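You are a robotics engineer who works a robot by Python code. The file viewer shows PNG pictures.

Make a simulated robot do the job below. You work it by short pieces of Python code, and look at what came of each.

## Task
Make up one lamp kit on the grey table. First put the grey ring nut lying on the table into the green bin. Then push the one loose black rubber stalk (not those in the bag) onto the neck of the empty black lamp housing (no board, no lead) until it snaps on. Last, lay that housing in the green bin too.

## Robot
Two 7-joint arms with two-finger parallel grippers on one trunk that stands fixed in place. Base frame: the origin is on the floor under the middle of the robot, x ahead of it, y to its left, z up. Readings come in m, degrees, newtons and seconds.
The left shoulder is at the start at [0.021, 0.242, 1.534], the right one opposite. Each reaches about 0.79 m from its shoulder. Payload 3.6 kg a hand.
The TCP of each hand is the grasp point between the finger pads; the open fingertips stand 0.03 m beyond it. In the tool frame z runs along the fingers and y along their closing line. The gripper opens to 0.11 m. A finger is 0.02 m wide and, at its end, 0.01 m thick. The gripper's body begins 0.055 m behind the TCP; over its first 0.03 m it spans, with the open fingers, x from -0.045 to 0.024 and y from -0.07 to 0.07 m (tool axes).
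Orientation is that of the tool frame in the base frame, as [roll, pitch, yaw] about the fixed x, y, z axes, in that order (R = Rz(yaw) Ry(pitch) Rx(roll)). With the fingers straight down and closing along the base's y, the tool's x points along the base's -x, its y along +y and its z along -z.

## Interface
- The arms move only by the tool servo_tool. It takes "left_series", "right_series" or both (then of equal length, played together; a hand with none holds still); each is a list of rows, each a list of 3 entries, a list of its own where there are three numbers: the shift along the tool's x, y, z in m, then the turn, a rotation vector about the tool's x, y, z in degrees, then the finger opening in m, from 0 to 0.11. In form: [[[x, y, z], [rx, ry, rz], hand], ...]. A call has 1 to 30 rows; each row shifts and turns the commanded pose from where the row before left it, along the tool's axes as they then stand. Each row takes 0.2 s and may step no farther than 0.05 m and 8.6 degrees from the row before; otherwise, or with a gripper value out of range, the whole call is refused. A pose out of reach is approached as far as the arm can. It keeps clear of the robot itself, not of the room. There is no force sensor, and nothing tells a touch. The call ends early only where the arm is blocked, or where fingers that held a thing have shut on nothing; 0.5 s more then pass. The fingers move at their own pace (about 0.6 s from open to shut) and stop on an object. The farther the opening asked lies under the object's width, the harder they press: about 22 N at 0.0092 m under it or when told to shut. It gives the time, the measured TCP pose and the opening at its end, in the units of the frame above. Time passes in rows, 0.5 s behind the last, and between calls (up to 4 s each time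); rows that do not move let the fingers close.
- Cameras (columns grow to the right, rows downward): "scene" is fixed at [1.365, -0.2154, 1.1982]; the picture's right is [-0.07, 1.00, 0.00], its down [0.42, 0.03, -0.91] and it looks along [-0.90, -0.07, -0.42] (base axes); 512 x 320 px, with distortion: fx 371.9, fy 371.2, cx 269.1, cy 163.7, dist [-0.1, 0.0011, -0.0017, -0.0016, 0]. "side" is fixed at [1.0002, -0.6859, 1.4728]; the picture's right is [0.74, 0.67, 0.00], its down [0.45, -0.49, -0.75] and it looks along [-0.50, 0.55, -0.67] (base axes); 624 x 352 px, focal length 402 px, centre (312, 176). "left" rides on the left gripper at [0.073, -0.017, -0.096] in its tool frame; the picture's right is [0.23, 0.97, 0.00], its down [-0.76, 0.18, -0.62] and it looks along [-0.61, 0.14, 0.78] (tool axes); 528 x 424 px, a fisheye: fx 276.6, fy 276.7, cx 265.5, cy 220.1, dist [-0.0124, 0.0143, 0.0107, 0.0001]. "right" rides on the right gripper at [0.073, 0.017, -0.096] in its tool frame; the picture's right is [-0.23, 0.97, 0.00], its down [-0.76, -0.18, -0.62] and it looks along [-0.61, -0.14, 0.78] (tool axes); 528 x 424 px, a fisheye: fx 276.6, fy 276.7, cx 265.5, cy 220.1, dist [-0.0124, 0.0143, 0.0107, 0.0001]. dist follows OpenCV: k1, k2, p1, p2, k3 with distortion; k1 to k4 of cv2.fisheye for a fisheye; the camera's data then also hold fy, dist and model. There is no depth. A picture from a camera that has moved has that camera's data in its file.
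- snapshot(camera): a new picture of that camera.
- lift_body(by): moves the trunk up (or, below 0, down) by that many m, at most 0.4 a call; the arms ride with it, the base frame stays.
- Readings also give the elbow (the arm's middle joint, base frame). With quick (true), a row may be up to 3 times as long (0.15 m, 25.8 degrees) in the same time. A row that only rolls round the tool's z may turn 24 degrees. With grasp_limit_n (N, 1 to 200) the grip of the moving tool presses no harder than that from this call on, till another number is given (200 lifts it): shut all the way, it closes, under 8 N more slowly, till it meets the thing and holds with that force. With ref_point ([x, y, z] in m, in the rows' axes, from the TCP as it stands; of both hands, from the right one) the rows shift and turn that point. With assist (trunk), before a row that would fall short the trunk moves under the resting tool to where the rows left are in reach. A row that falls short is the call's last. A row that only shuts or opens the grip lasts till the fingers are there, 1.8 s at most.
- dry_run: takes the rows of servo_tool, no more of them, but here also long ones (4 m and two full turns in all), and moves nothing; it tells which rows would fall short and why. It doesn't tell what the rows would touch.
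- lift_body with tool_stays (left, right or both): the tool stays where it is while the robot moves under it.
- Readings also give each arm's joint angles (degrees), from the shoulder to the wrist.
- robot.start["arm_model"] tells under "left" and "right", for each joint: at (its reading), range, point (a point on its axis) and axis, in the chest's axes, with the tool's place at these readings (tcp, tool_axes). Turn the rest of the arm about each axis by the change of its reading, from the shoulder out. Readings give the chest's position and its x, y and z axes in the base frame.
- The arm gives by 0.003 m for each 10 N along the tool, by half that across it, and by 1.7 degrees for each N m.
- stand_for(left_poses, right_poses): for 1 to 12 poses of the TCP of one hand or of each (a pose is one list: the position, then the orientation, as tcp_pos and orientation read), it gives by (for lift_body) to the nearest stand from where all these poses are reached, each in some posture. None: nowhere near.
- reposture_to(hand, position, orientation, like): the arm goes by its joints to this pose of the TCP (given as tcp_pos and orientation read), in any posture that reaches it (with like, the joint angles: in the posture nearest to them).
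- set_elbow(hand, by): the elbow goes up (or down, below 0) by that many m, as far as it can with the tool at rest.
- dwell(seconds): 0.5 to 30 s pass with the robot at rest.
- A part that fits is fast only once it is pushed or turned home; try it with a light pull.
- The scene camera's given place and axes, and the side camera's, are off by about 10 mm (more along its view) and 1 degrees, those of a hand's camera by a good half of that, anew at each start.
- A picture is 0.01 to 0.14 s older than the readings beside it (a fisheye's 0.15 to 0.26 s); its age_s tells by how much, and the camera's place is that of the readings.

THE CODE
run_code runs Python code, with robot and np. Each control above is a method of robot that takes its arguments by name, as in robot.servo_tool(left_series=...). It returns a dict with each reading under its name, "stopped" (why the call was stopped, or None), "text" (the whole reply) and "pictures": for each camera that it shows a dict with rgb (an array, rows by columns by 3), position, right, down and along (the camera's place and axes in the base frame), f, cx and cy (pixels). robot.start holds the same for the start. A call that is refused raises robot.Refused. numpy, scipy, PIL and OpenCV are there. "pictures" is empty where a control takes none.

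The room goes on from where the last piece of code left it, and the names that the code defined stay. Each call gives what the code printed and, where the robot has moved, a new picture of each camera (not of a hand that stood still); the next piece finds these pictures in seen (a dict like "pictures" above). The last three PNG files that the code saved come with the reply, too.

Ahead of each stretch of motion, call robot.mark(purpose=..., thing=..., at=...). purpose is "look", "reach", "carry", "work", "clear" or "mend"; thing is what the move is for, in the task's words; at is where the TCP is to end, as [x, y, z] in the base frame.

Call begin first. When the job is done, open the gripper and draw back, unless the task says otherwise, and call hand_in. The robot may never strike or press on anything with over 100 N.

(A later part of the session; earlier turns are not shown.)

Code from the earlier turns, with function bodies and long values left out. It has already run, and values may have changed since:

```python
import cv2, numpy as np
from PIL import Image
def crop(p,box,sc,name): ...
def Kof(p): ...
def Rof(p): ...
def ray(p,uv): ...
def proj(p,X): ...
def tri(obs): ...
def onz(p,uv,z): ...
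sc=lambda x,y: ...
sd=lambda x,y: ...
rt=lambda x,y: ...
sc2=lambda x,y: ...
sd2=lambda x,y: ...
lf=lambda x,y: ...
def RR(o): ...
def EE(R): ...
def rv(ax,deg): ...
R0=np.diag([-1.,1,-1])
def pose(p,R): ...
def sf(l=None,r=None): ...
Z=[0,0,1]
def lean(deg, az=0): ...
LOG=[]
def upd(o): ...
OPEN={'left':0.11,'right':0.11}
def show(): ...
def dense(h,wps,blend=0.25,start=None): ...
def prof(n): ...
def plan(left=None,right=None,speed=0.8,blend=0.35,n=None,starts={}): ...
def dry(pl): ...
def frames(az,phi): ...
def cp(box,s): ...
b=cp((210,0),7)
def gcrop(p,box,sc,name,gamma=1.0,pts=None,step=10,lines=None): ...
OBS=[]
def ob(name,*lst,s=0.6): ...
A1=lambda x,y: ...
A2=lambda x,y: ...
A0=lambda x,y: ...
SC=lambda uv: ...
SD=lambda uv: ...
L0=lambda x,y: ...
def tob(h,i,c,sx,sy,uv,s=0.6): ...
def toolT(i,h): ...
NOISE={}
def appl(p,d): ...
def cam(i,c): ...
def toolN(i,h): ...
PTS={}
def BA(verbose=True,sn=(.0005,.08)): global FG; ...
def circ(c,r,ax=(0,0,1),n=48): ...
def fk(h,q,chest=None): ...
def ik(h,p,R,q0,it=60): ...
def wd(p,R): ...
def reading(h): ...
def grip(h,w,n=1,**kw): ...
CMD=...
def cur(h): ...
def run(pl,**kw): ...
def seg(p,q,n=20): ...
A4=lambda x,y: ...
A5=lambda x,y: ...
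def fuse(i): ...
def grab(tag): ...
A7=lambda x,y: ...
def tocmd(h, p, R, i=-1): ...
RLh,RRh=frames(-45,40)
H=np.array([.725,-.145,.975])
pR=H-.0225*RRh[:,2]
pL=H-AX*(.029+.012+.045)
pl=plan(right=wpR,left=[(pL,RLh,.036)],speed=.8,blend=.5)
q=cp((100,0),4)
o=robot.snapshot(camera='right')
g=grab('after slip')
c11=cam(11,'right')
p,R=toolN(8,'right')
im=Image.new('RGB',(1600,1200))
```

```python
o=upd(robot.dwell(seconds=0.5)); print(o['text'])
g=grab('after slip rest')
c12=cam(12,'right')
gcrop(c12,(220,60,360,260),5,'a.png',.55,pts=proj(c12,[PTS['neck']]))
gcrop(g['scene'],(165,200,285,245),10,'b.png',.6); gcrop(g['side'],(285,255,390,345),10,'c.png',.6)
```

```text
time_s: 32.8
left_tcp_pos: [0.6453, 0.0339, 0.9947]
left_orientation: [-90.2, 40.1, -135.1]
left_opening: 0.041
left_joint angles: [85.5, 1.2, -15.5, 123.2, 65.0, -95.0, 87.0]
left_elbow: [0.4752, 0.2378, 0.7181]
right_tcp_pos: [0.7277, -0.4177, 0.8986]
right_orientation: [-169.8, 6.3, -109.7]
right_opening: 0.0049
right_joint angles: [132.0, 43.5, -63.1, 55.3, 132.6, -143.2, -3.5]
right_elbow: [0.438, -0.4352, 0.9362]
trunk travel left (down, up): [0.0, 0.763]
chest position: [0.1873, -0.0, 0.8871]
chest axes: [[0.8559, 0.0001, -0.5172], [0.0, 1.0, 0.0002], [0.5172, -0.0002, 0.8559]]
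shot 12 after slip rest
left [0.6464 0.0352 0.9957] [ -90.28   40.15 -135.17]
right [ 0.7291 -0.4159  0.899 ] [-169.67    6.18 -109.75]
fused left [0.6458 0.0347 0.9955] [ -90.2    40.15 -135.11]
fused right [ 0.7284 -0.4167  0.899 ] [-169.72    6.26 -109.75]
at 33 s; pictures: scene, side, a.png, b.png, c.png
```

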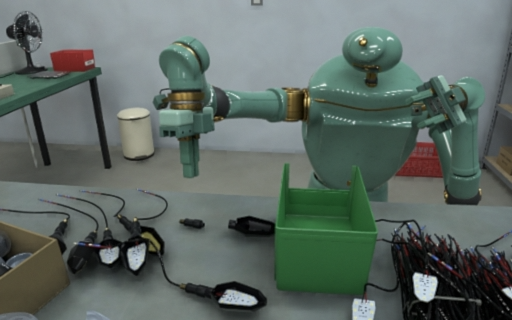

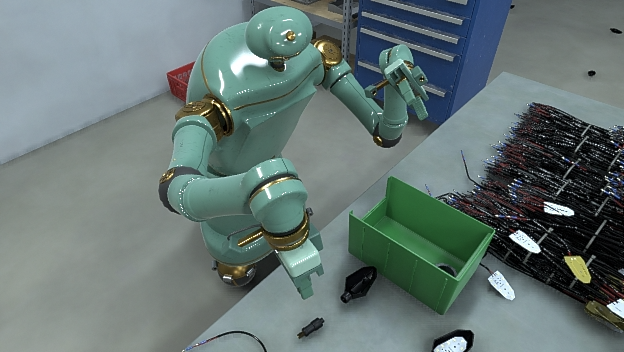

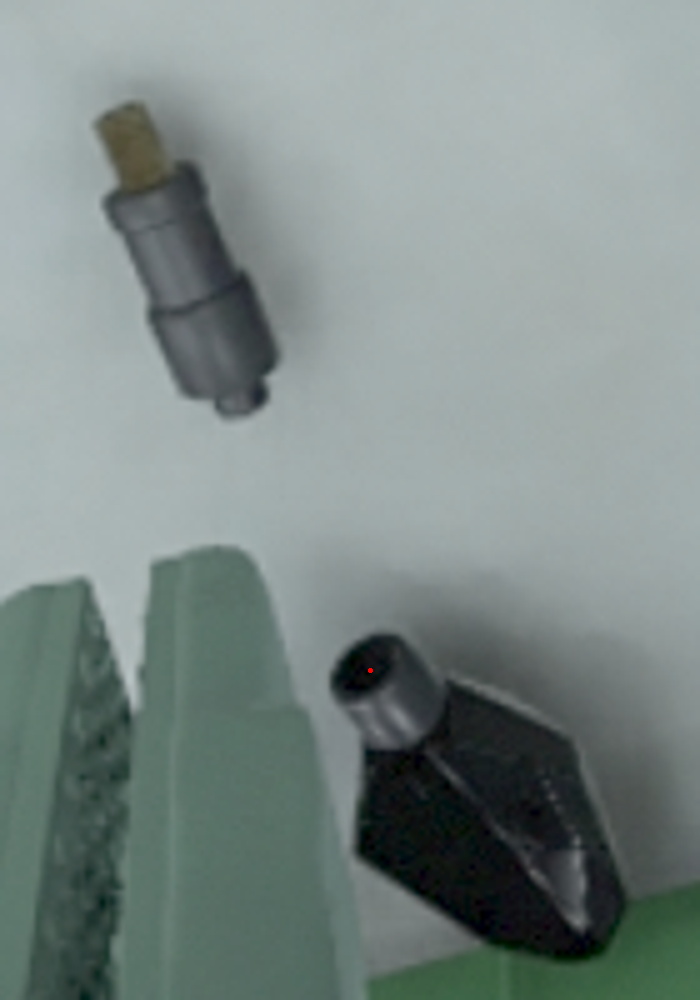

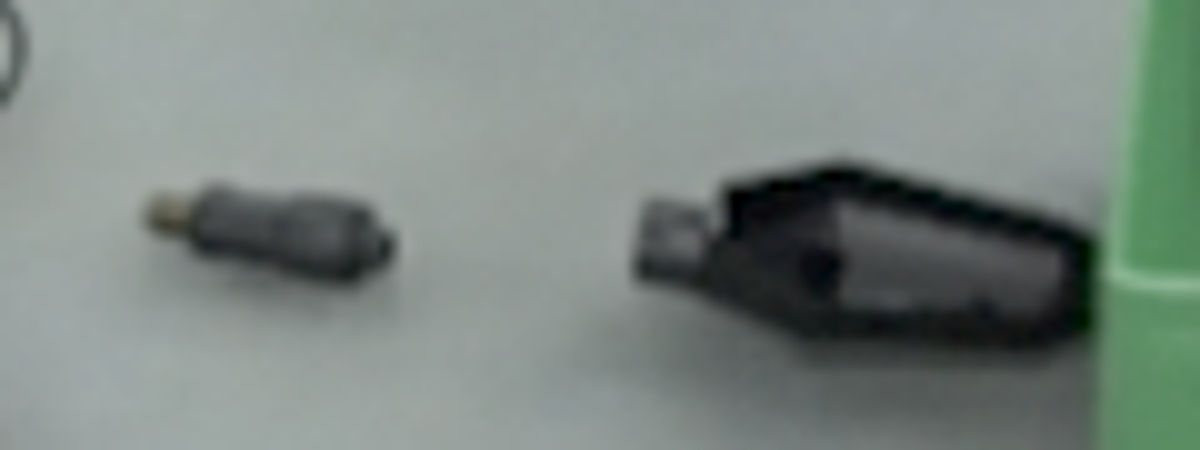

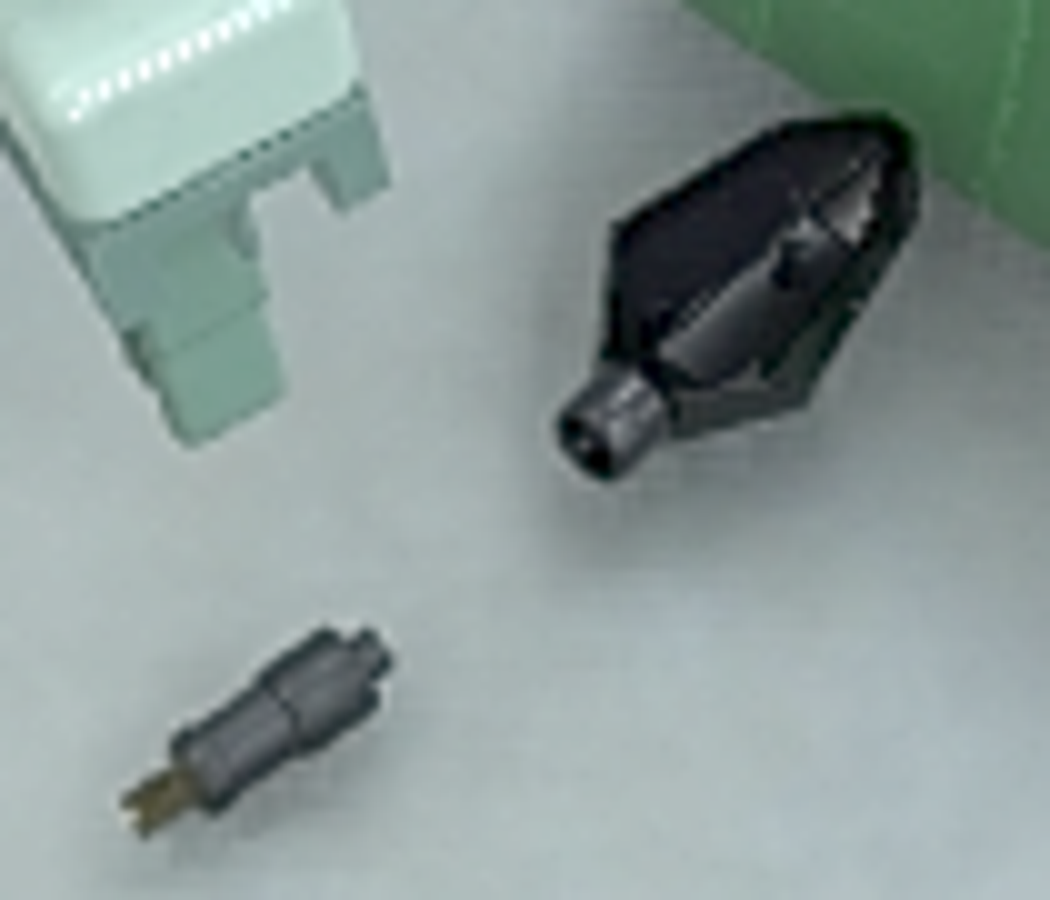

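```python
for h in('left','right'): CMD[h]=toolT(12,h)
LOG[12]['CMD']={h:cur(h) for h in CMD}
OBS[:]=[o for o in OBS if o[1]!=8]; NOISE.pop((8,'right'))
q=cp((195,100),8); ob('st_br',(9,'right',q(230,122))); ob('st_tip',(9,'right',q(472,950)))
q=cp((220,60),5); qs=cp((165,200),10); qd=cp((285,255),10)
ob('neck',(12,'right',q(366,668)))
ob('s2_br',(12,'right',q(119,113)),(12,'scene',qs(145,212)),(12,'side',qd(133,820)))
ob('s2_tip',(12,'right',q(243,398)),(12,'scene',qs(390,247)),(12,'side',qd(377,648)))
ob('s2_step',(12,'right',q(196,290)),(12,'scene',qs(283,232)),(12,'side',qd(280,718)),s=.8)
ob('h_wn',(12,'right',q(574,741)),(12,'scene',qs(843,157)),(12,'side',qd(612,225)),s=.8)
ob('h_wf',(12,'right',q(355,853)),(1,'right',b(897,555)),(7,'right',cp((230,255),12)(165,612)),s=1)
BA(sn=(.001,.12))
p,R=toolN(9,'right'); print('in tool',R.T@(PTS['st_br']-p),R.T@(PTS['st_tip']-p))
```

```text
rms 0.5822565108395469
right [ 0.0073 -0.0043  0.007 ] [-0.1063  0.3546  0.5844] +- [0.0004 0.0009 0.001 ]
left [-0.0014 -0.0074  0.0073] [-0.2219  0.1679 -0.6663] +- [0.0005 0.001  0.0011]
scene [ 0.0101  0.0029 -0.0006] [ 0.278  -0.7091 -0.6835] +- [0.0029 0.0033 0.0027]
side [-0.0016  0.0017  0.0097] [-0.0233 -0.235  -0.0215] +- [0.0055 0.0045 0.0026]
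FG [0.0097 0.0008 0.0285]
('bin_fr', 3, 'left', array([ 1.6635, -0.3784]))
('w1', 4, 'right', array([ 1.2515, -0.0761]))
('neck', 2, 'right', array([0.9089, 1.1231]))
('h_wn', 12, 'right', array([0.7677, 1.5087]))
('h_wn', 12, 'scene', array([-0.7307,  1.4555]))
('h_wn', 12, 'side', array([-1.3514,  2.0334]))
('lefttip', 1, 'left', array([ 1.1711, -0.9977]))
('righttip', 3, 'side', array([ 0.7078, -1.5976]))
ba [ 0.8355 -0.9777  0.8504] [0.004  0.0058 0.0031]
bb [ 0.9398 -0.577   0.8531] [0.0017 0.0012 0.0018]
bc [ 0.8358 -0.9779  0.7615] [0.0043 0.0063 0.0039]
bin_farl [ 0.9137 -0.0886  0.886 ] [0.0015 0.001  0.0013]
bin_fl [ 0.6832 -0.2256  0.8855] [0.001  0.0009 0.0014]
bin_floor [ 0.6882 -0.0946  0.7665] [0.0025 0.0017 0.0025]
bin_fr [ 0.9135 -0.2335  0.8852] [0.0013 0.0011 0.0015]
bin_nl [ 0.6832 -0.09    0.8857] [0.0012 0.001  0.0016]
bin_nr [ 0.6847 -0.2351  0.8849] [0.001  0.0009 0.0014]
fl_farl [ 0.9026 -0.095   0.776 ] [0.006  0.0022 0.0056]
h_wf [ 0.7857 -0.2988  0.7863] [0.0016 0.0023 0.0025]
h_wn [ 0.7332 -0.3032  0.7829] [0.0012 0.0015 0.0022]
lab1 [ 0.6823 -0.2137  0.7976] [0.0016 0.0013 0.0019]
lab2 [ 0.6808 -0.2156  0.8227] [0.0017 0.0016 0.0019]
lab3 [ 0.6797 -0.1101  0.8008] [0.0018 0.0012 0.0022]
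neck [ 0.7599 -0.3387  0.7815] [0.0009 0.0009 0.0015]
nut [ 0.6342 -0.4344  0.7798] [0.0009 0.0005 0.0014]
s2_br [ 0.7414 -0.4451  0.7684] [0.0009 0.0008 0.0018]
s2_step [ 0.7484 -0.4137  0.7704] [0.001  0.0009 0.0019]
s2_tip [ 0.7529 -0.3924  0.771 ] [0.0009 0.0009 0.0017]
st_br [ 0.7398 -0.489   0.7683] [0.0007 0.0006 0.0015]
st_tip [ 0.7406 -0.4338  0.7702] [0.0007 0.0006 0.0014]
w1 [ 0.6056 -0.5989  0.7627] [0.0011 0.0011 0.0017]
w2 [ 0.6318 -0.7367  0.7621] [0.0013 0.0017 0.002 ]
w3 [ 0.6577 -0.7843  0.7623] [0.0014 0.0019 0.0021]
w4 [ 0.684  -0.8153  0.7617] [0.0015 0.0019 0.0021]
w5 [ 0.7397 -0.9166  0.7611] [0.003  0.0051 0.0035]
(0, 'left') [-0.0001  0.0001  0.0002] [-0.0171  0.0125 -0.0389]
(0, 'right') [-0.0004 -0.0001 -0.0001] [ 0.0046 -0.0625  0.016 ]
(1, 'right') [-0.      0.0006 -0.0009] [ 0.0654 -0.0391  0.0804]
(2, 'right') [0.0006 0.0002 0.0002] [-0.1049  0.0353 -0.0131]
(3, 'left') [0.0007 0.0001 0.0007] [-0.0308  0.0162  0.0274]
(4, 'right') [ 0.0007 -0.0006  0.0019] [ 0.021   0.0883 -0.0017]
(5, 'right') [-0.0004 -0.0005  0.0002] [ 0.0245 -0.03   -0.0116]
(7, 'right') [ 0.0008  0.0001 -0.0004] [-0.0074  0.0191  0.0366]
(9, 'right') [ 0.0006  0.0005 -0.0002] [-0.014   0.0358 -0.0196]
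(12, 'right') [ 0.0004  0.0004 -0.0007] [-0.0225  0.0427  0.0066]
in tool [0.0413 0.0001 0.0252] [-0.014  -0.0008  0.0232]
at 33 s; pictures: none, as the robot has not moved
```

```python
def settle(pl,n=1):
    for k,v in pl.items(): v+= [[[0,0,0],[0,0,0],v[-1][2]]]*n
    return pl
Rs=rv(Z,77.7)@R0
pc,Rc=tocmd('right',[.7499,-.4064,.7903],Rs); print(pc)
OPEN['right']=.034
pl=settle(plan(right=[(pc+[-.004,0,.04],lean(2)@Rc,.034),(pc,Rc,.034)],speed=.45)); o=dry(pl)
if 'every row is in reach' in o['text']:
    robot.mark(purpose='mend',thing='black rubber stalk',at=[.75,-.406,.79])
    run(pl); g=grab('at stalk 2')
    c=cam(-1,'right'); gcrop(c,(170,70,340,250),5,'a.png',.6,pts=proj(c,[PTS['s2_tip'],PTS['s2_br']]))
    gcrop(g['scene'],(160,170,240,240),10,'b.png',.7)
```

```text
[ 0.7505 -0.4065  0.7896]
rows [9]
every row is in reach
CMD right [ 0.7505 -0.4065  0.7896] [-179.98   -0.03 -102.33] FK [ 0.7508 -0.4067  0.7908]
time_s: 34.6
left_tcp_pos: [0.6452, 0.0341, 0.9949]
left_orientation: [-90.2, 40.1, -135.1]
left_opening: 0.041
left_joint angles: [85.5, 1.2, -15.5, 123.2, 65.1, -95.0, 87.0]
left_elbow: [0.4752, 0.2378, 0.7181]
right_tcp_pos: [0.7504, -0.4077, 0.7897]
right_orientation: [-179.9, -0.1, -102.6]
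right_opening: 0.0335
right_joint angles: [122.1, 35.1, -62.4, 42.7, 123.4, -140.6, -18.9]
right_elbow: [0.4724, -0.4026, 0.8968]
right joints allow a turn about the tool's z of: [210.0, -160.0]
trunk travel left (down, up): [0.0, 0.763]
chest position: [0.1872, 0.0002, 0.8872]
chest axes: [[0.856, 0.0, -0.517], [0.0, 1.0, 0.0], [0.517, 0.0, 0.856]]
shot 13 at stalk 2
left [0.6463 0.0354 0.9959] [ -90.26   40.16 -135.15]
right [ 0.7497 -0.4053  0.7898] [-179.92   -0.06 -102.47]
fused left [0.6456 0.0348 0.9957] [ -90.19   40.14 -135.13]
fused right [ 0.7503 -0.4066  0.7901] [-179.91   -0.07 -102.52]
at 35 s; pictures: scene, right, side, a.png, b.png
```

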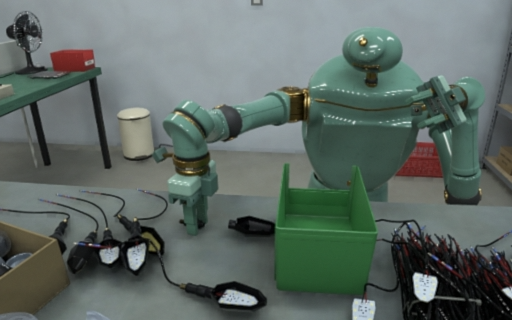

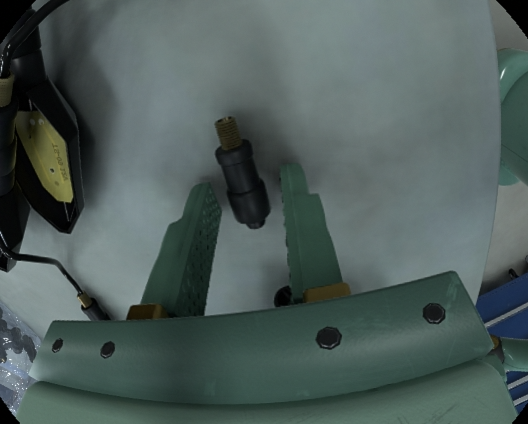

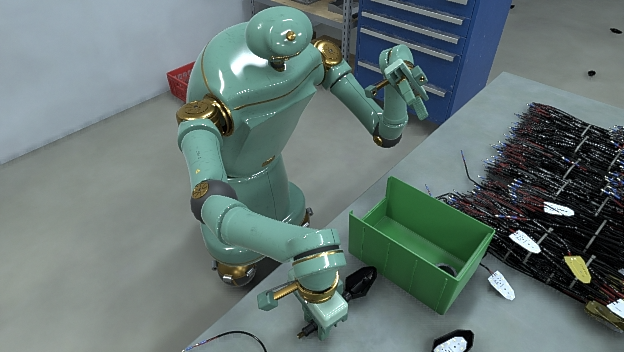

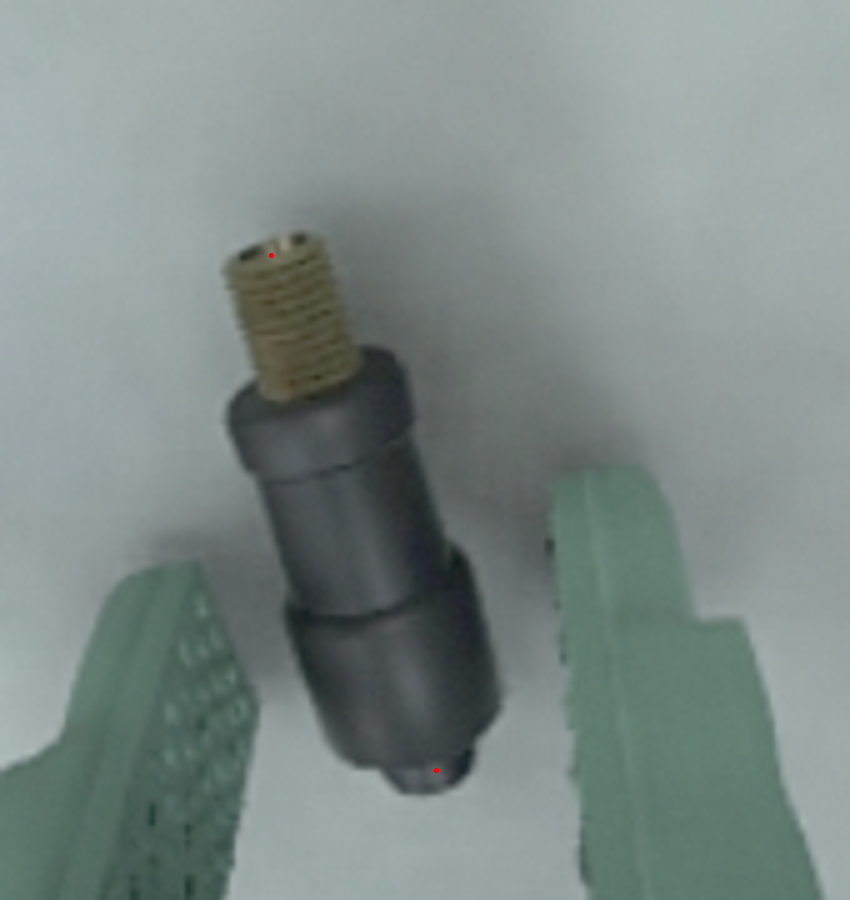

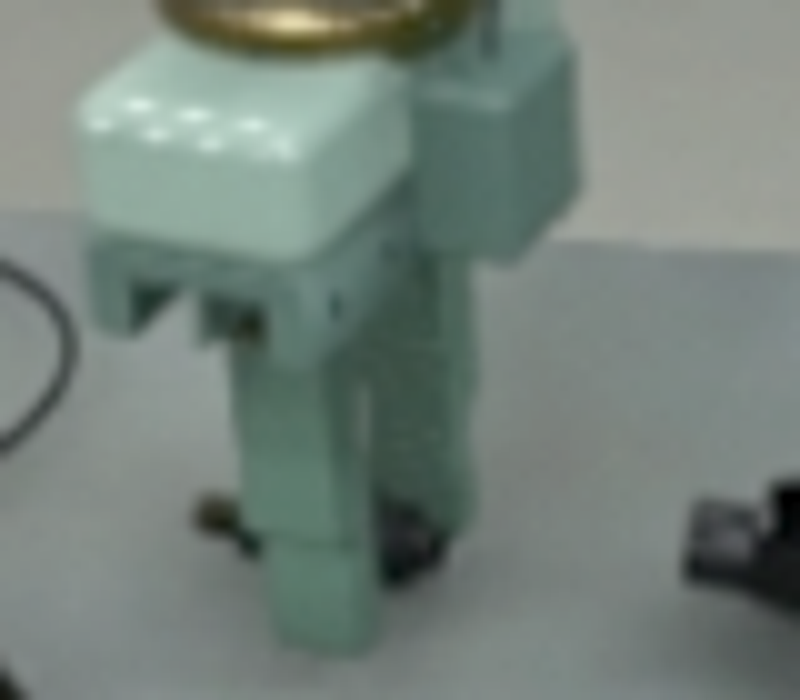

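```python
grip('right',0.0,n=2); g=grab('stalk gripped 2')
p,R=cur('right')
run(settle(plan(right=[(p+[-.003,.002,.04],lean(3)@R,0.)],speed=.3))); g=grab('stalk lifted')
def pair(ps,box,s,name,gam=.5):
    ims=[gcrop(p,box,s,None,gam) for p in ps]; im=Image.new('RGB',(sum(i.width for i in ims),ims[0].height)); x=0
    for i in ims: im.paste(i,(x,0)); x+=i.width
    im.save(name)
pair([LOG[i]['right'] for i in(-3,-2,-1)],(200,105,290,240),6,'a.png')
```

```text
CMD right [ 0.7505 -0.4065  0.7896] [-179.98   -0.03 -102.33] FK [ 0.7505 -0.4056  0.791 ]
time_s: 35.4
left_tcp_pos: [0.645, 0.0341, 0.9947]
left_orientation: [-90.2, 40.1, -135.1]
left_opening: 0.041
left_joint angles: [85.4, 1.2, -15.5, 123.2, 65.1, -95.0, 87.0]
left_elbow: [0.4752, 0.2378, 0.7181]
right_tcp_pos: [0.75, -0.4074, 0.7899]
right_orientation: [-179.9, -0.1, -102.6]
right_opening: 0.0178
right_joint angles: [122.1, 35.1, -62.5, 42.9, 123.6, -140.7, -18.7]
right_elbow: [0.4724, -0.4026, 0.8968]
right joints allow a turn about the tool's z of: [210.0, -160.0]
trunk travel left (down, up): [0.0, 0.763]
chest position: [0.187, 0.0003, 0.8872]
chest axes: [[0.8561, 0.0, -0.5168], [0.0, 1.0, -0.0001], [0.5168, 0.0001, 0.8561]]
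shot 14 stalk gripped 2
left [0.6461 0.0354 0.9957] [ -90.26   40.14 -135.16]
right [ 0.7492 -0.4051  0.7901] [-179.94   -0.1  -102.44]
fused left [0.6455 0.0349 0.9953] [ -90.22   40.11 -135.15]
fused right [ 0.7499 -0.406   0.7903] [-179.93   -0.1  -102.48]
CMD right [ 0.7475 -0.4045  0.8296] [-177.04    0.61 -102.31] FK [ 0.7477 -0.4052  0.8307]
time_s: 36.8
left_tcp_pos: [0.6453, 0.0339, 0.9946]
left_orientation: [-90.3, 40.1, -135.1]
left_opening: 0.041
left_joint angles: [85.5, 1.2, -15.5, 123.2, 65.1, -95.0, 87.0]
left_elbow: [0.4752, 0.2378, 0.7181]
right_tcp_pos: [0.7477, -0.4064, 0.8298]
right_orientation: [-177.1, 0.6, -102.5]
right_opening: 0.0178
right_joint angles: [126.0, 36.4, -62.9, 45.5, 127.2, -143.7, -14.8]
right_elbow: [0.4672, -0.4044, 0.9149]
right joints allow a turn about the tool's z of: [210.0, -170.0]
trunk travel left (down, up): [0.0, 0.763]
chest position: [0.1873, 0.0001, 0.8871]
chest axes: [[0.8558, 0.0001, -0.5173], [0.0, 1.0, 0.0001], [0.5173, -0.0001, 0.8558]]
shot 15 stalk lifted
left [0.6464 0.0352 0.9956] [ -90.28   40.14 -135.18]
right [ 0.7474 -0.4053  0.8296] [-177.08    0.58 -102.44]
fused left [0.6457 0.0347 0.9954] [ -90.24   40.13 -135.15]
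fused right [ 0.7476 -0.4057  0.83  ] [-177.06    0.61 -102.51]
at 37 s; pictures: scene, right, side, a.png
```

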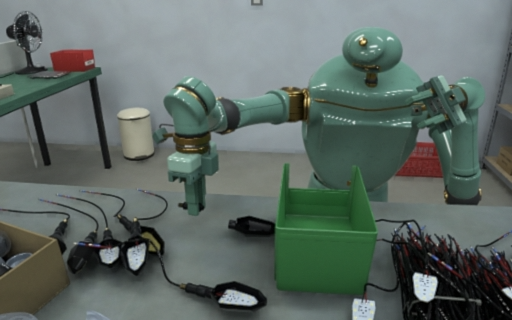

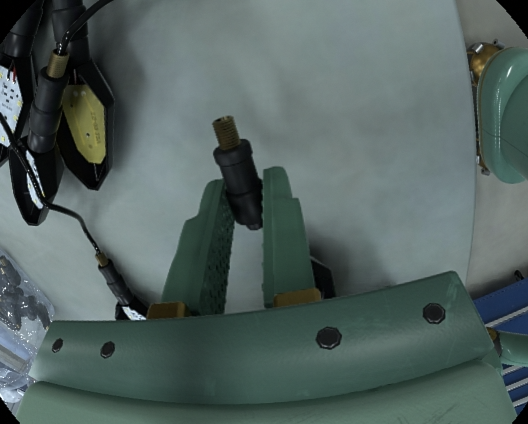

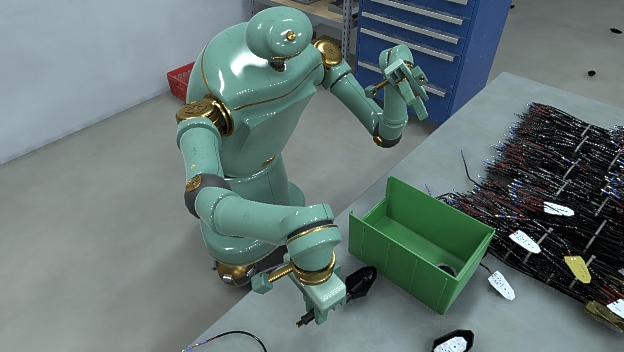

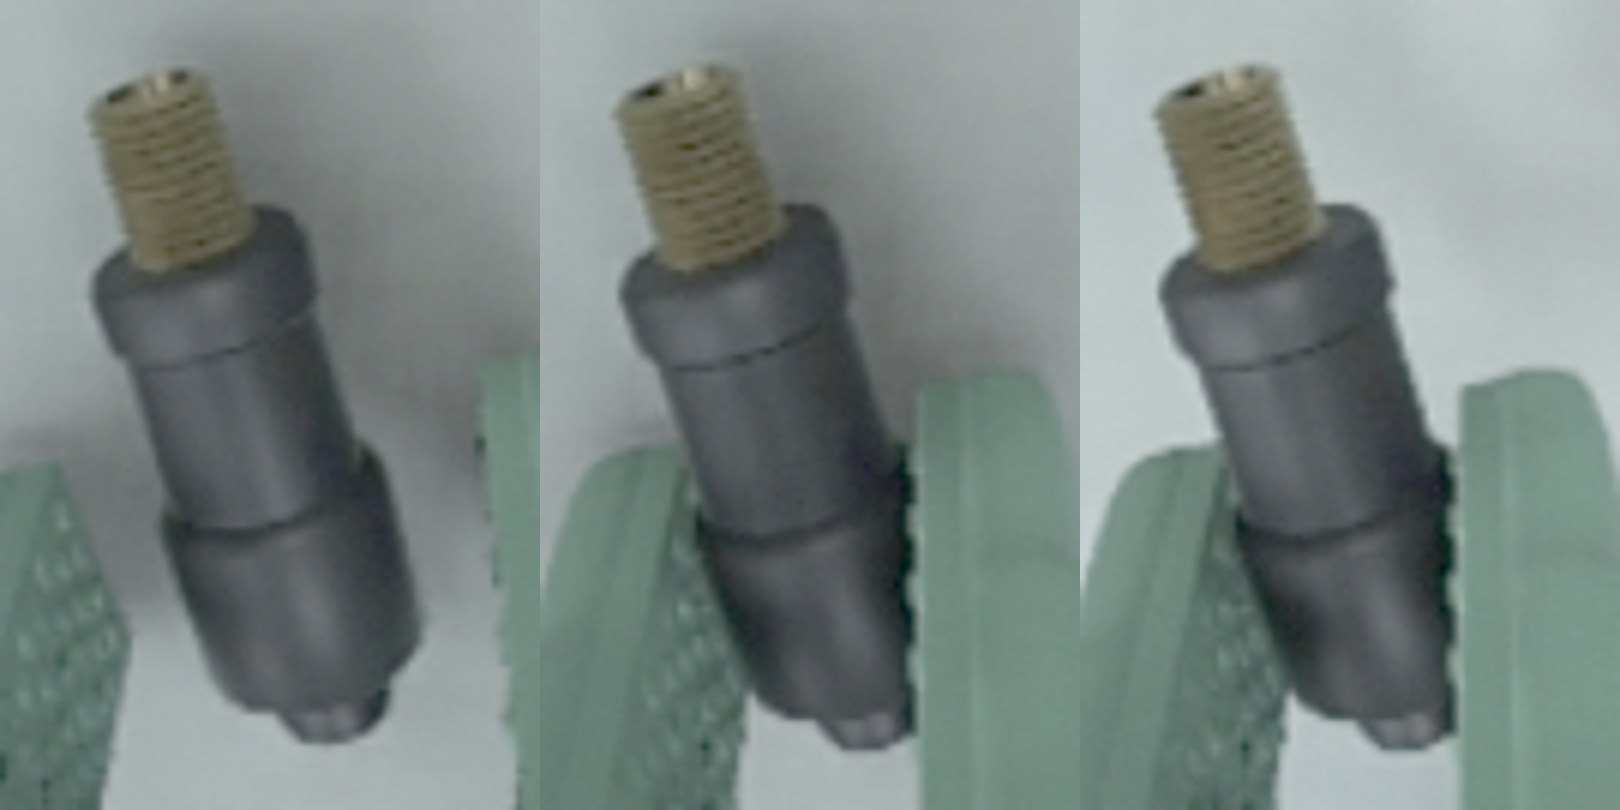

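```python
pR=H-.021*RRh[:,2]
wpR=[([.735,-.395,.91],lean(12)@rv(Z,65)@R0,0.),([.71,-.31,.985],lean(25,15)@rv(Z,15)@R0,0.),(pR,RRh,0.)]
OPEN['left']=.036
pl=settle(plan(right=wpR,left=[(pL,RLh,.036)],speed=.75,blend=.5)); o=dry(pl)
if 'every row is in reach' in o['text']:
    robot.mark(purpose='carry',thing='black rubber stalk',at=[float(v) for v in pR])
    run(pl); g=grab('handover standoff')
    gcrop(g['right'],(100,0,380,250),4,'a.png',.6); gcrop(g['left'],(170,70,370,260),5,'b.png',.6); gcrop(g['scene'],(280,50,430,170),7,'c.png',.7)
```

```text
rows [25, 25]
every row is in reach
CMD left [ 0.6642 -0.0842  0.975 ] [ -90.   40. -135.] FK [ 0.663  -0.0827  0.976 ]
CMD right [ 0.7155 -0.1545  0.9911] [140.  -0. 135.] FK [ 0.716  -0.1544  0.9917]
time_s: 42.6
left_tcp_pos: [0.663, -0.0833, 0.9745]
left_orientation: [-90.2, 39.9, -135.2]
left_opening: 0.036
left_joint angles: [86.4, -8.8, -30.4, 110.8, 43.4, -81.0, 86.3]
left_elbow: [0.4691, 0.1812, 0.7234]
right_tcp_pos: [0.7147, -0.155, 0.9902]
right_orientation: [139.8, -0.1, 134.9]
right_opening: 0.0178
right_joint angles: [146.9, 37.7, -80.9, 79.7, 133.0, -92.3, 120.4]
right_elbow: [0.441, -0.4105, 0.996]
left joints allow a turn about the tool's z of: [360.0, -100.0]
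right joints allow a turn about the tool's z of: [70.0, -330.0]
trunk travel left (down, up): [0.0, 0.763]
chest position: [0.1871, 0.0001, 0.8873]
chest axes: [[0.8561, 0.0001, -0.5169], [0.0, 1.0, 0.0002], [0.5169, -0.0001, 0.8561]]
shot 16 handover standoff
left [ 0.6636 -0.0832  0.9764] [ -90.41   40.08 -135.17]
right [ 0.7155 -0.1546  0.9908] [139.89  -0.12 134.95]
fused left [ 0.6632 -0.083   0.9756] [ -90.29   40.04 -135.15]
fused right [ 0.7154 -0.1547  0.9909] [139.85  -0.12 134.9 ]
at 43 s; pictures: scene, right, left, side, a.png, b.png, c.png
```

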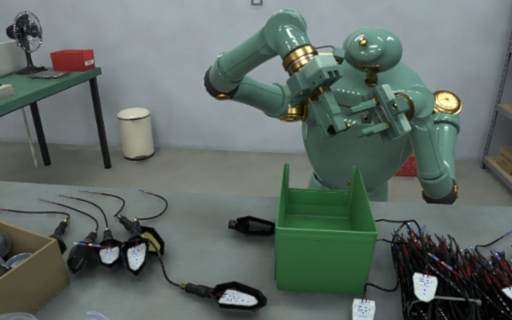

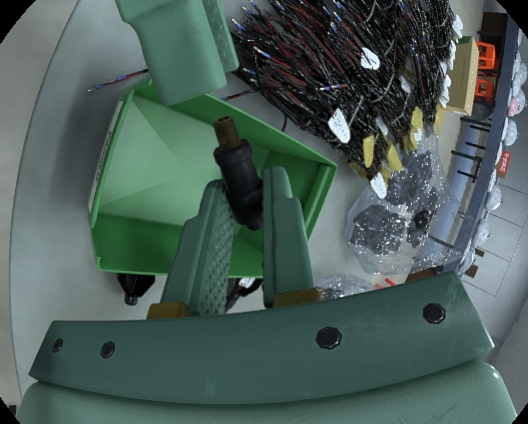

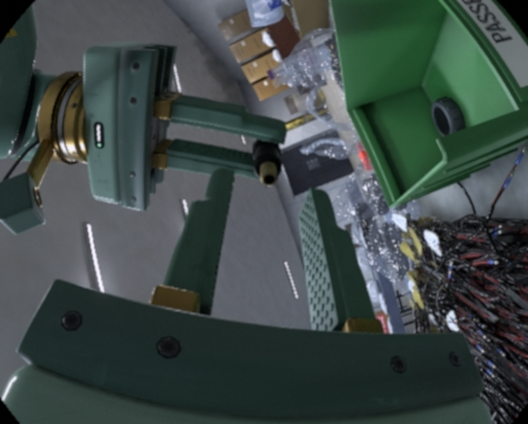

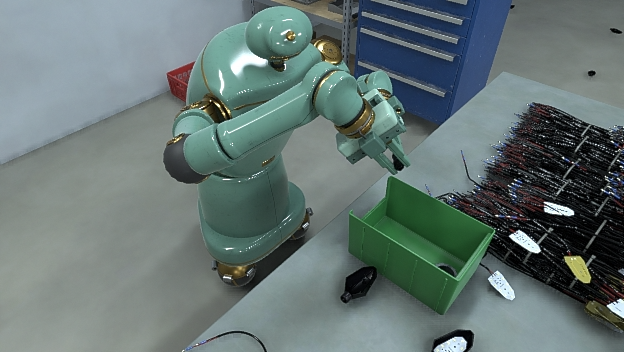

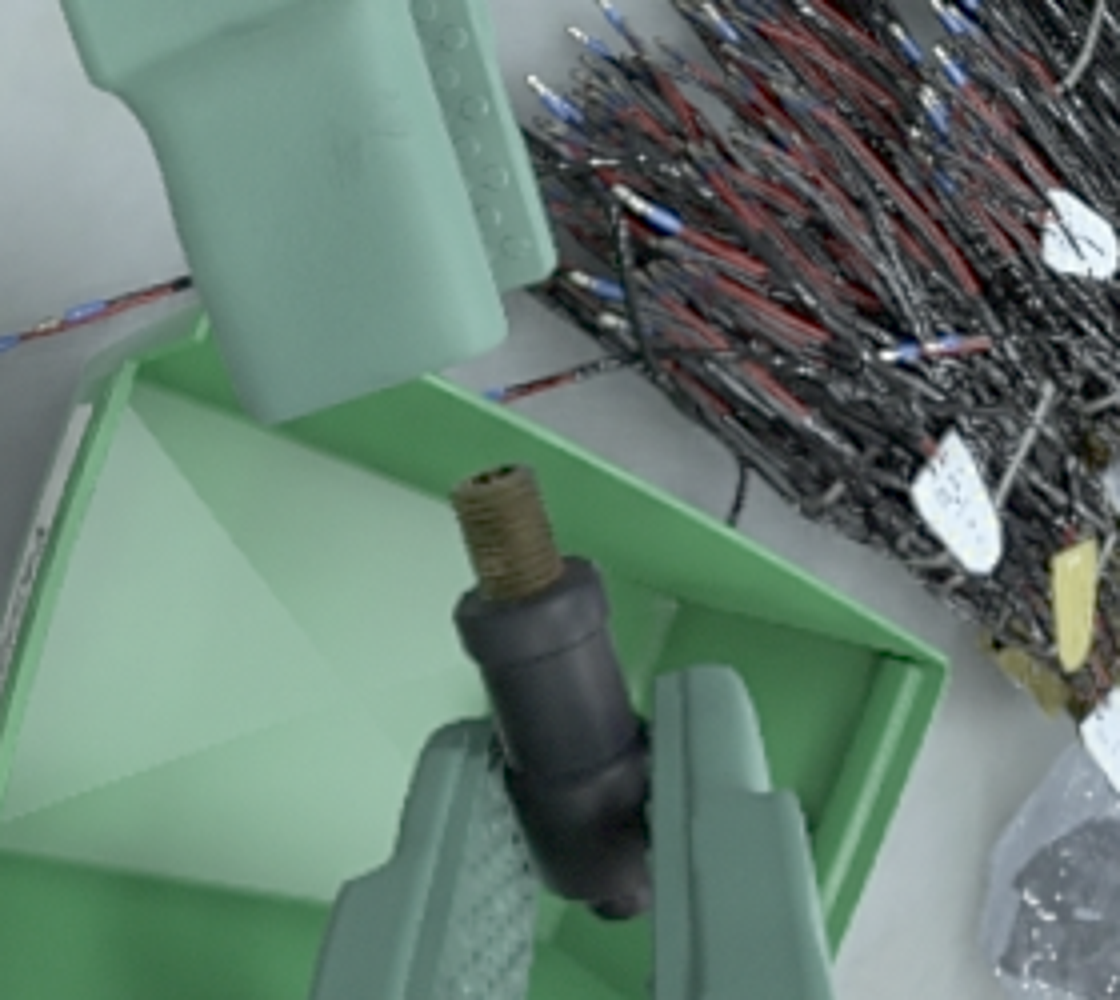

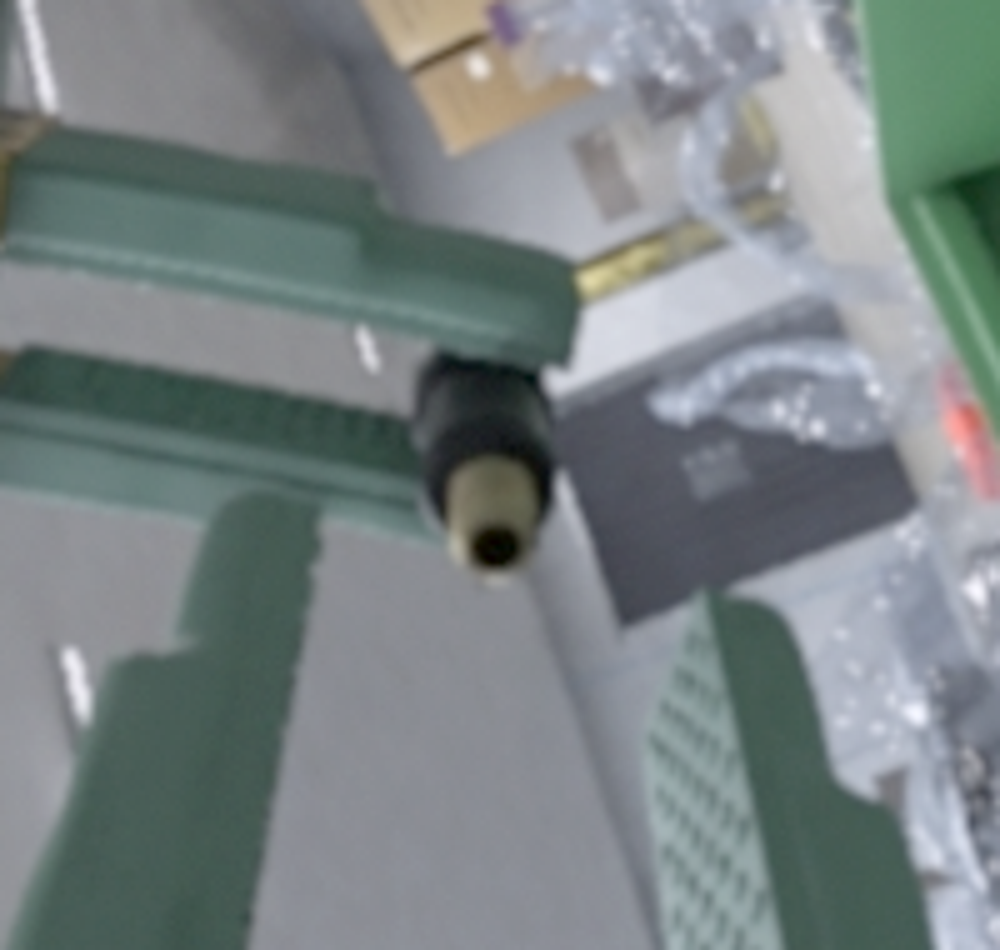

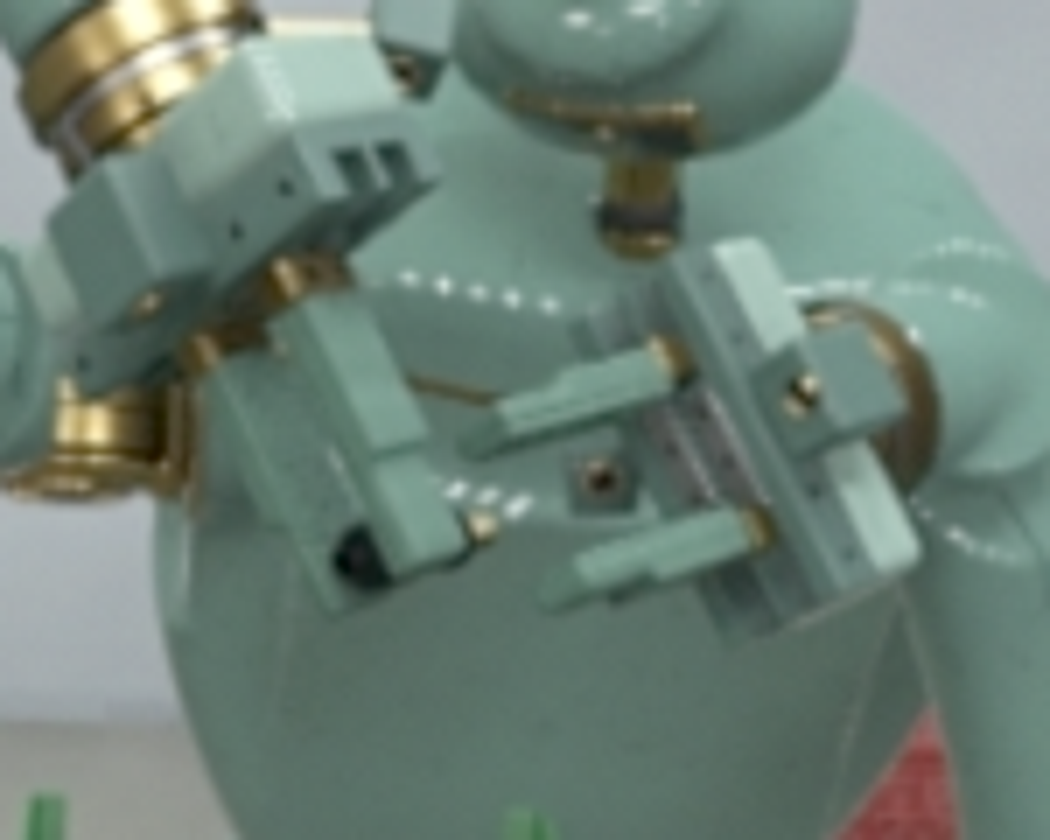

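```python
qr=cp((100,0),4); ql=cp((170,70),5)
ob('s3_br',(16,'right',qr(493,478)),(16,'left',ql(494,545)),s=.4)
ob('s3_col',(16,'right',qr(528,594)),(16,'left',ql(489,470)),s=2.5)
ob('bin_farl',(16,'right',qr(948,660)))
ob('bin_farl',(16,'left',(392,208)),s=1.2); ob('bin_nr',(16,'right',(97,268)),s=1.5)
tob('left',16,'right',-1,1,qr(557,274),1.5); tob('right',16,'left',1,-1,ql(568,368),.8)
tob('left',16,'left',1,-1,ql(321,505),.8); tob('left',16,'left',1,1,ql(704,589),.8); tob('left',16,'left',-1,1,ql(643,738),1.)
q=cp((170,70),5); ob('s2_br',(13,'right',q(274,252))); ob('s2_tip',(13,'right',q(429,762)))
BA(False,sn=(.001,.12))
pr,Rr=toolN(16,'right'); plf,Rl=toolN(16,'left')
print(NOISE[(16,'right')],NOISE[(16,'left')])
for n in('s3_br','s3_col'): print(n,'R',Rr.T@(PTS[n]-pr),'L',Rl.T@(PTS[n]-plf))
p,R=toolN(13,'right'); print('on table',R.T@(PTS['s2_br']-p),R.T@(PTS['s2_step']-p),R.T@(PTS['s2_tip']-p))
print('left tcp in R',Rr.T@(plf-pr),Rr.T@Rl)
# stalk outline: (distance from brass end, radius)
SP=[(0,.0046),(.012,.0046),(.012,.0086),(.017,.0086),(.017,.0078),(.0325,.0078),(.0325,.0095),(.0495,.0095),(.0495,.0048),(.0553,.0048)]
def stalk_lines(c,b0,t0):
    d=(t0-b0)/np.linalg.norm(t0-b0); return [proj(c,circ(b0+d*s,r,d)) for s,r in SP]
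b0=PTS['s3_br']; t0=pr+Rr@(R.T@(PTS['s2_tip']-p)*[1,0,1])
cr,cl=cam(16,'right'),cam(16,'left')
gcrop(cr,(195,105,295,240),8,'a.png',.5,lines=stalk_lines(cr,b0,t0)); gcrop(cl,(235,115,305,195),12,'b.png',.5,lines=stalk_lines(cl,b0,t0))
```

```text
rms 0.6200772887622322
right [ 0.0073 -0.0045  0.0072] [-0.0914  0.3599  0.5789] +- [0.0004 0.0006 0.0008]
left [-0.0013 -0.0075  0.0077] [-0.2059  0.1362 -0.6435] +- [0.0005 0.0007 0.0009]
scene [ 0.0104  0.0035 -0.0012] [ 0.2996 -0.727  -0.7064] +- [0.0029 0.0032 0.0026]
side [-0.0018  0.0017  0.0095] [-0.0406 -0.2165 -0.0374] +- [0.0055 0.0044 0.0024]
FG [0.0097 0.0008 0.0289]
('bin_fr', 3, 'left', array([ 1.621 , -0.4631]))
('w1', 4, 'right', array([ 1.2608, -0.1026]))
('neck', 2, 'right', array([0.8837, 1.0813]))
('h_wn', 12, 'right', array([0.7733, 1.5242]))
('h_wn', 12, 'scene', array([-0.7419,  1.4776]))
('h_wn', 12, 'side', array([-1.3638,  2.044 ]))
('s3_col', 16, 'right', array([-0.9177,  1.0236]))
('s3_col', 16, 'left', array([0.2927, 1.9834]))
('bin_farl', 16, 'left', array([-1.4467, -0.4338]))
('lefttip', 1, 'left', array([ 1.2091, -1.0193]))
('righttip', 3, 'side', array([ 0.8023, -1.6213]))
[-0.     -0.     -0.0005 -0.0001 -0.0002  0.0001] [ 0.0001 -0.0005  0.0007  0.0005 -0.0005  0.    ]
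s3_br R [0.0406 0.0003 0.0214] L [-0.      0.0003  0.0457]
s3_col R [ 0.0269 -0.0004  0.0209] L [ 0.0007 -0.0003  0.0595]
on table [0.0397 0.0004 0.0229] [0.0076 0.0002 0.0208] [-0.0142  0.      0.0205]
left tcp in R [0.0863 0.0003 0.021 ] [[-0.0005  0.0024 -1.    ]
 [-1.     -0.0016  0.0005]
 [-0.0016  1.      0.0024]]
at 43 s; pictures: a.png, b.png
```

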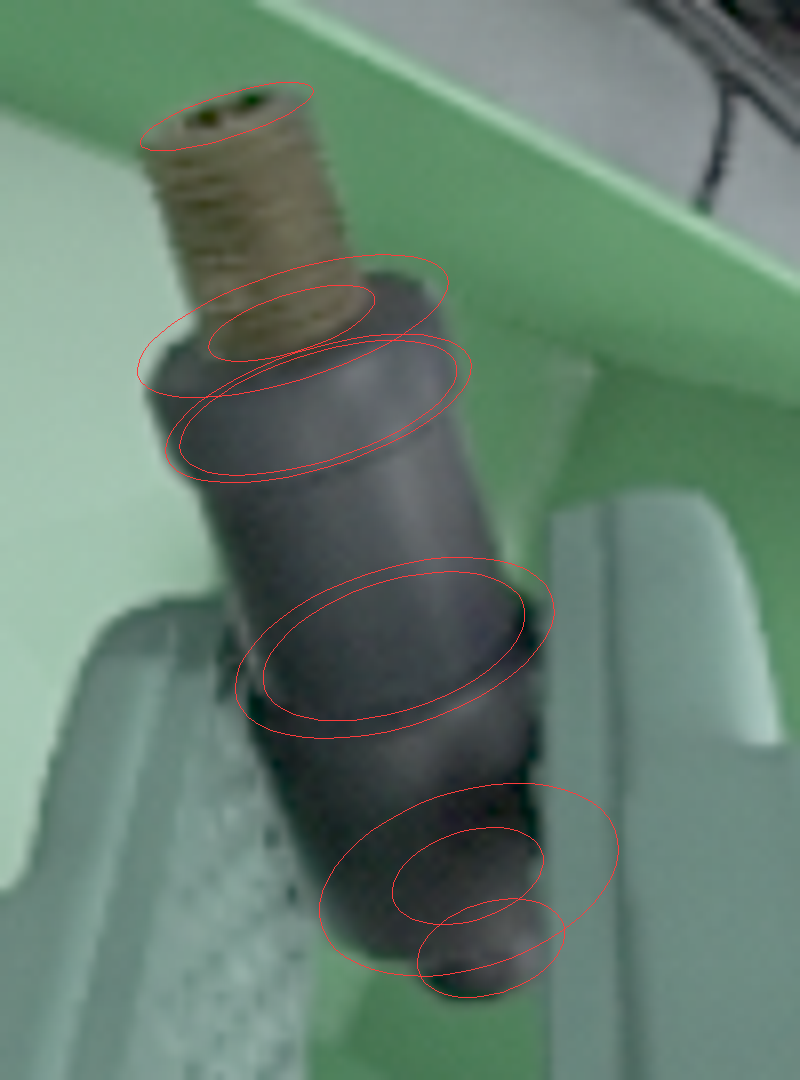

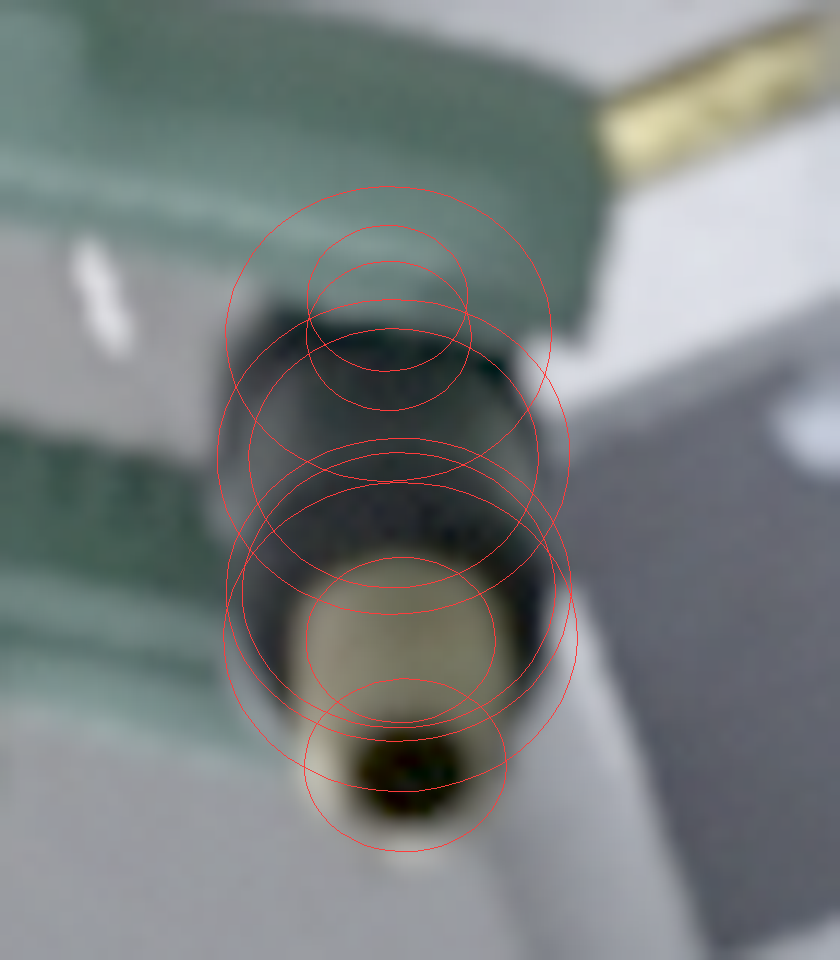

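```python
p,R=cur('left'); tgt=p+R@[0,0,.0452]
robot.mark(purpose='reach',thing='black rubber stalk',at=[float(v) for v in tgt])
run(settle(plan(left=[(tgt,R,.036)],speed=.25))); g=grab('left over stalk')
gcrop(g['right'],(150,50,330,250),5,'a.png',.6); gcrop(g['left'],(190,100,350,270),6,'b.png',.6)
```

```text
CMD left [ 0.6962 -0.1162  0.975 ] [ -90.   40. -135.] FK [ 0.6954 -0.1143  0.9761]
time_s: 44.3
left_tcp_pos: [0.6955, -0.1148, 0.974]
left_orientation: [-90.2, 39.9, -135.2]
left_opening: 0.036
left_joint angles: [90.6, -10.3, -32.9, 99.7, 39.8, -71.6, 84.0]
left_elbow: [0.4789, 0.1698, 0.7429]
right_tcp_pos: [0.7149, -0.155, 0.9899]
right_orientation: [139.8, -0.1, 134.9]
right_opening: 0.0178
right_joint angles: [146.9, 37.7, -80.9, 79.7, 133.0, -92.3, 120.4]
right_elbow: [0.441, -0.4105, 0.996]
left joints allow a turn about the tool's z of: [360.0, -100.0]
trunk travel left (down, up): [0.0, 0.763]
chest position: [0.1874, 0.0001, 0.887]
chest axes: [[0.8557, 0.0001, -0.5175], [0.0, 1.0, 0.0001], [0.5175, -0.0001, 0.8557]]
shot 17 left over stalk
left [ 0.6959 -0.1151  0.9759] [ -90.18   40.13 -135.07]
right [ 0.7157 -0.1546  0.9905] [139.9   -0.13 134.94]
fused left [ 0.6956 -0.1147  0.9753] [ -90.2    40.   -135.13]
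fused right [ 0.7156 -0.1547  0.9905] [139.86  -0.13 134.9 ]
at 44 s; pictures: scene, left, side, a.png, b.png
```

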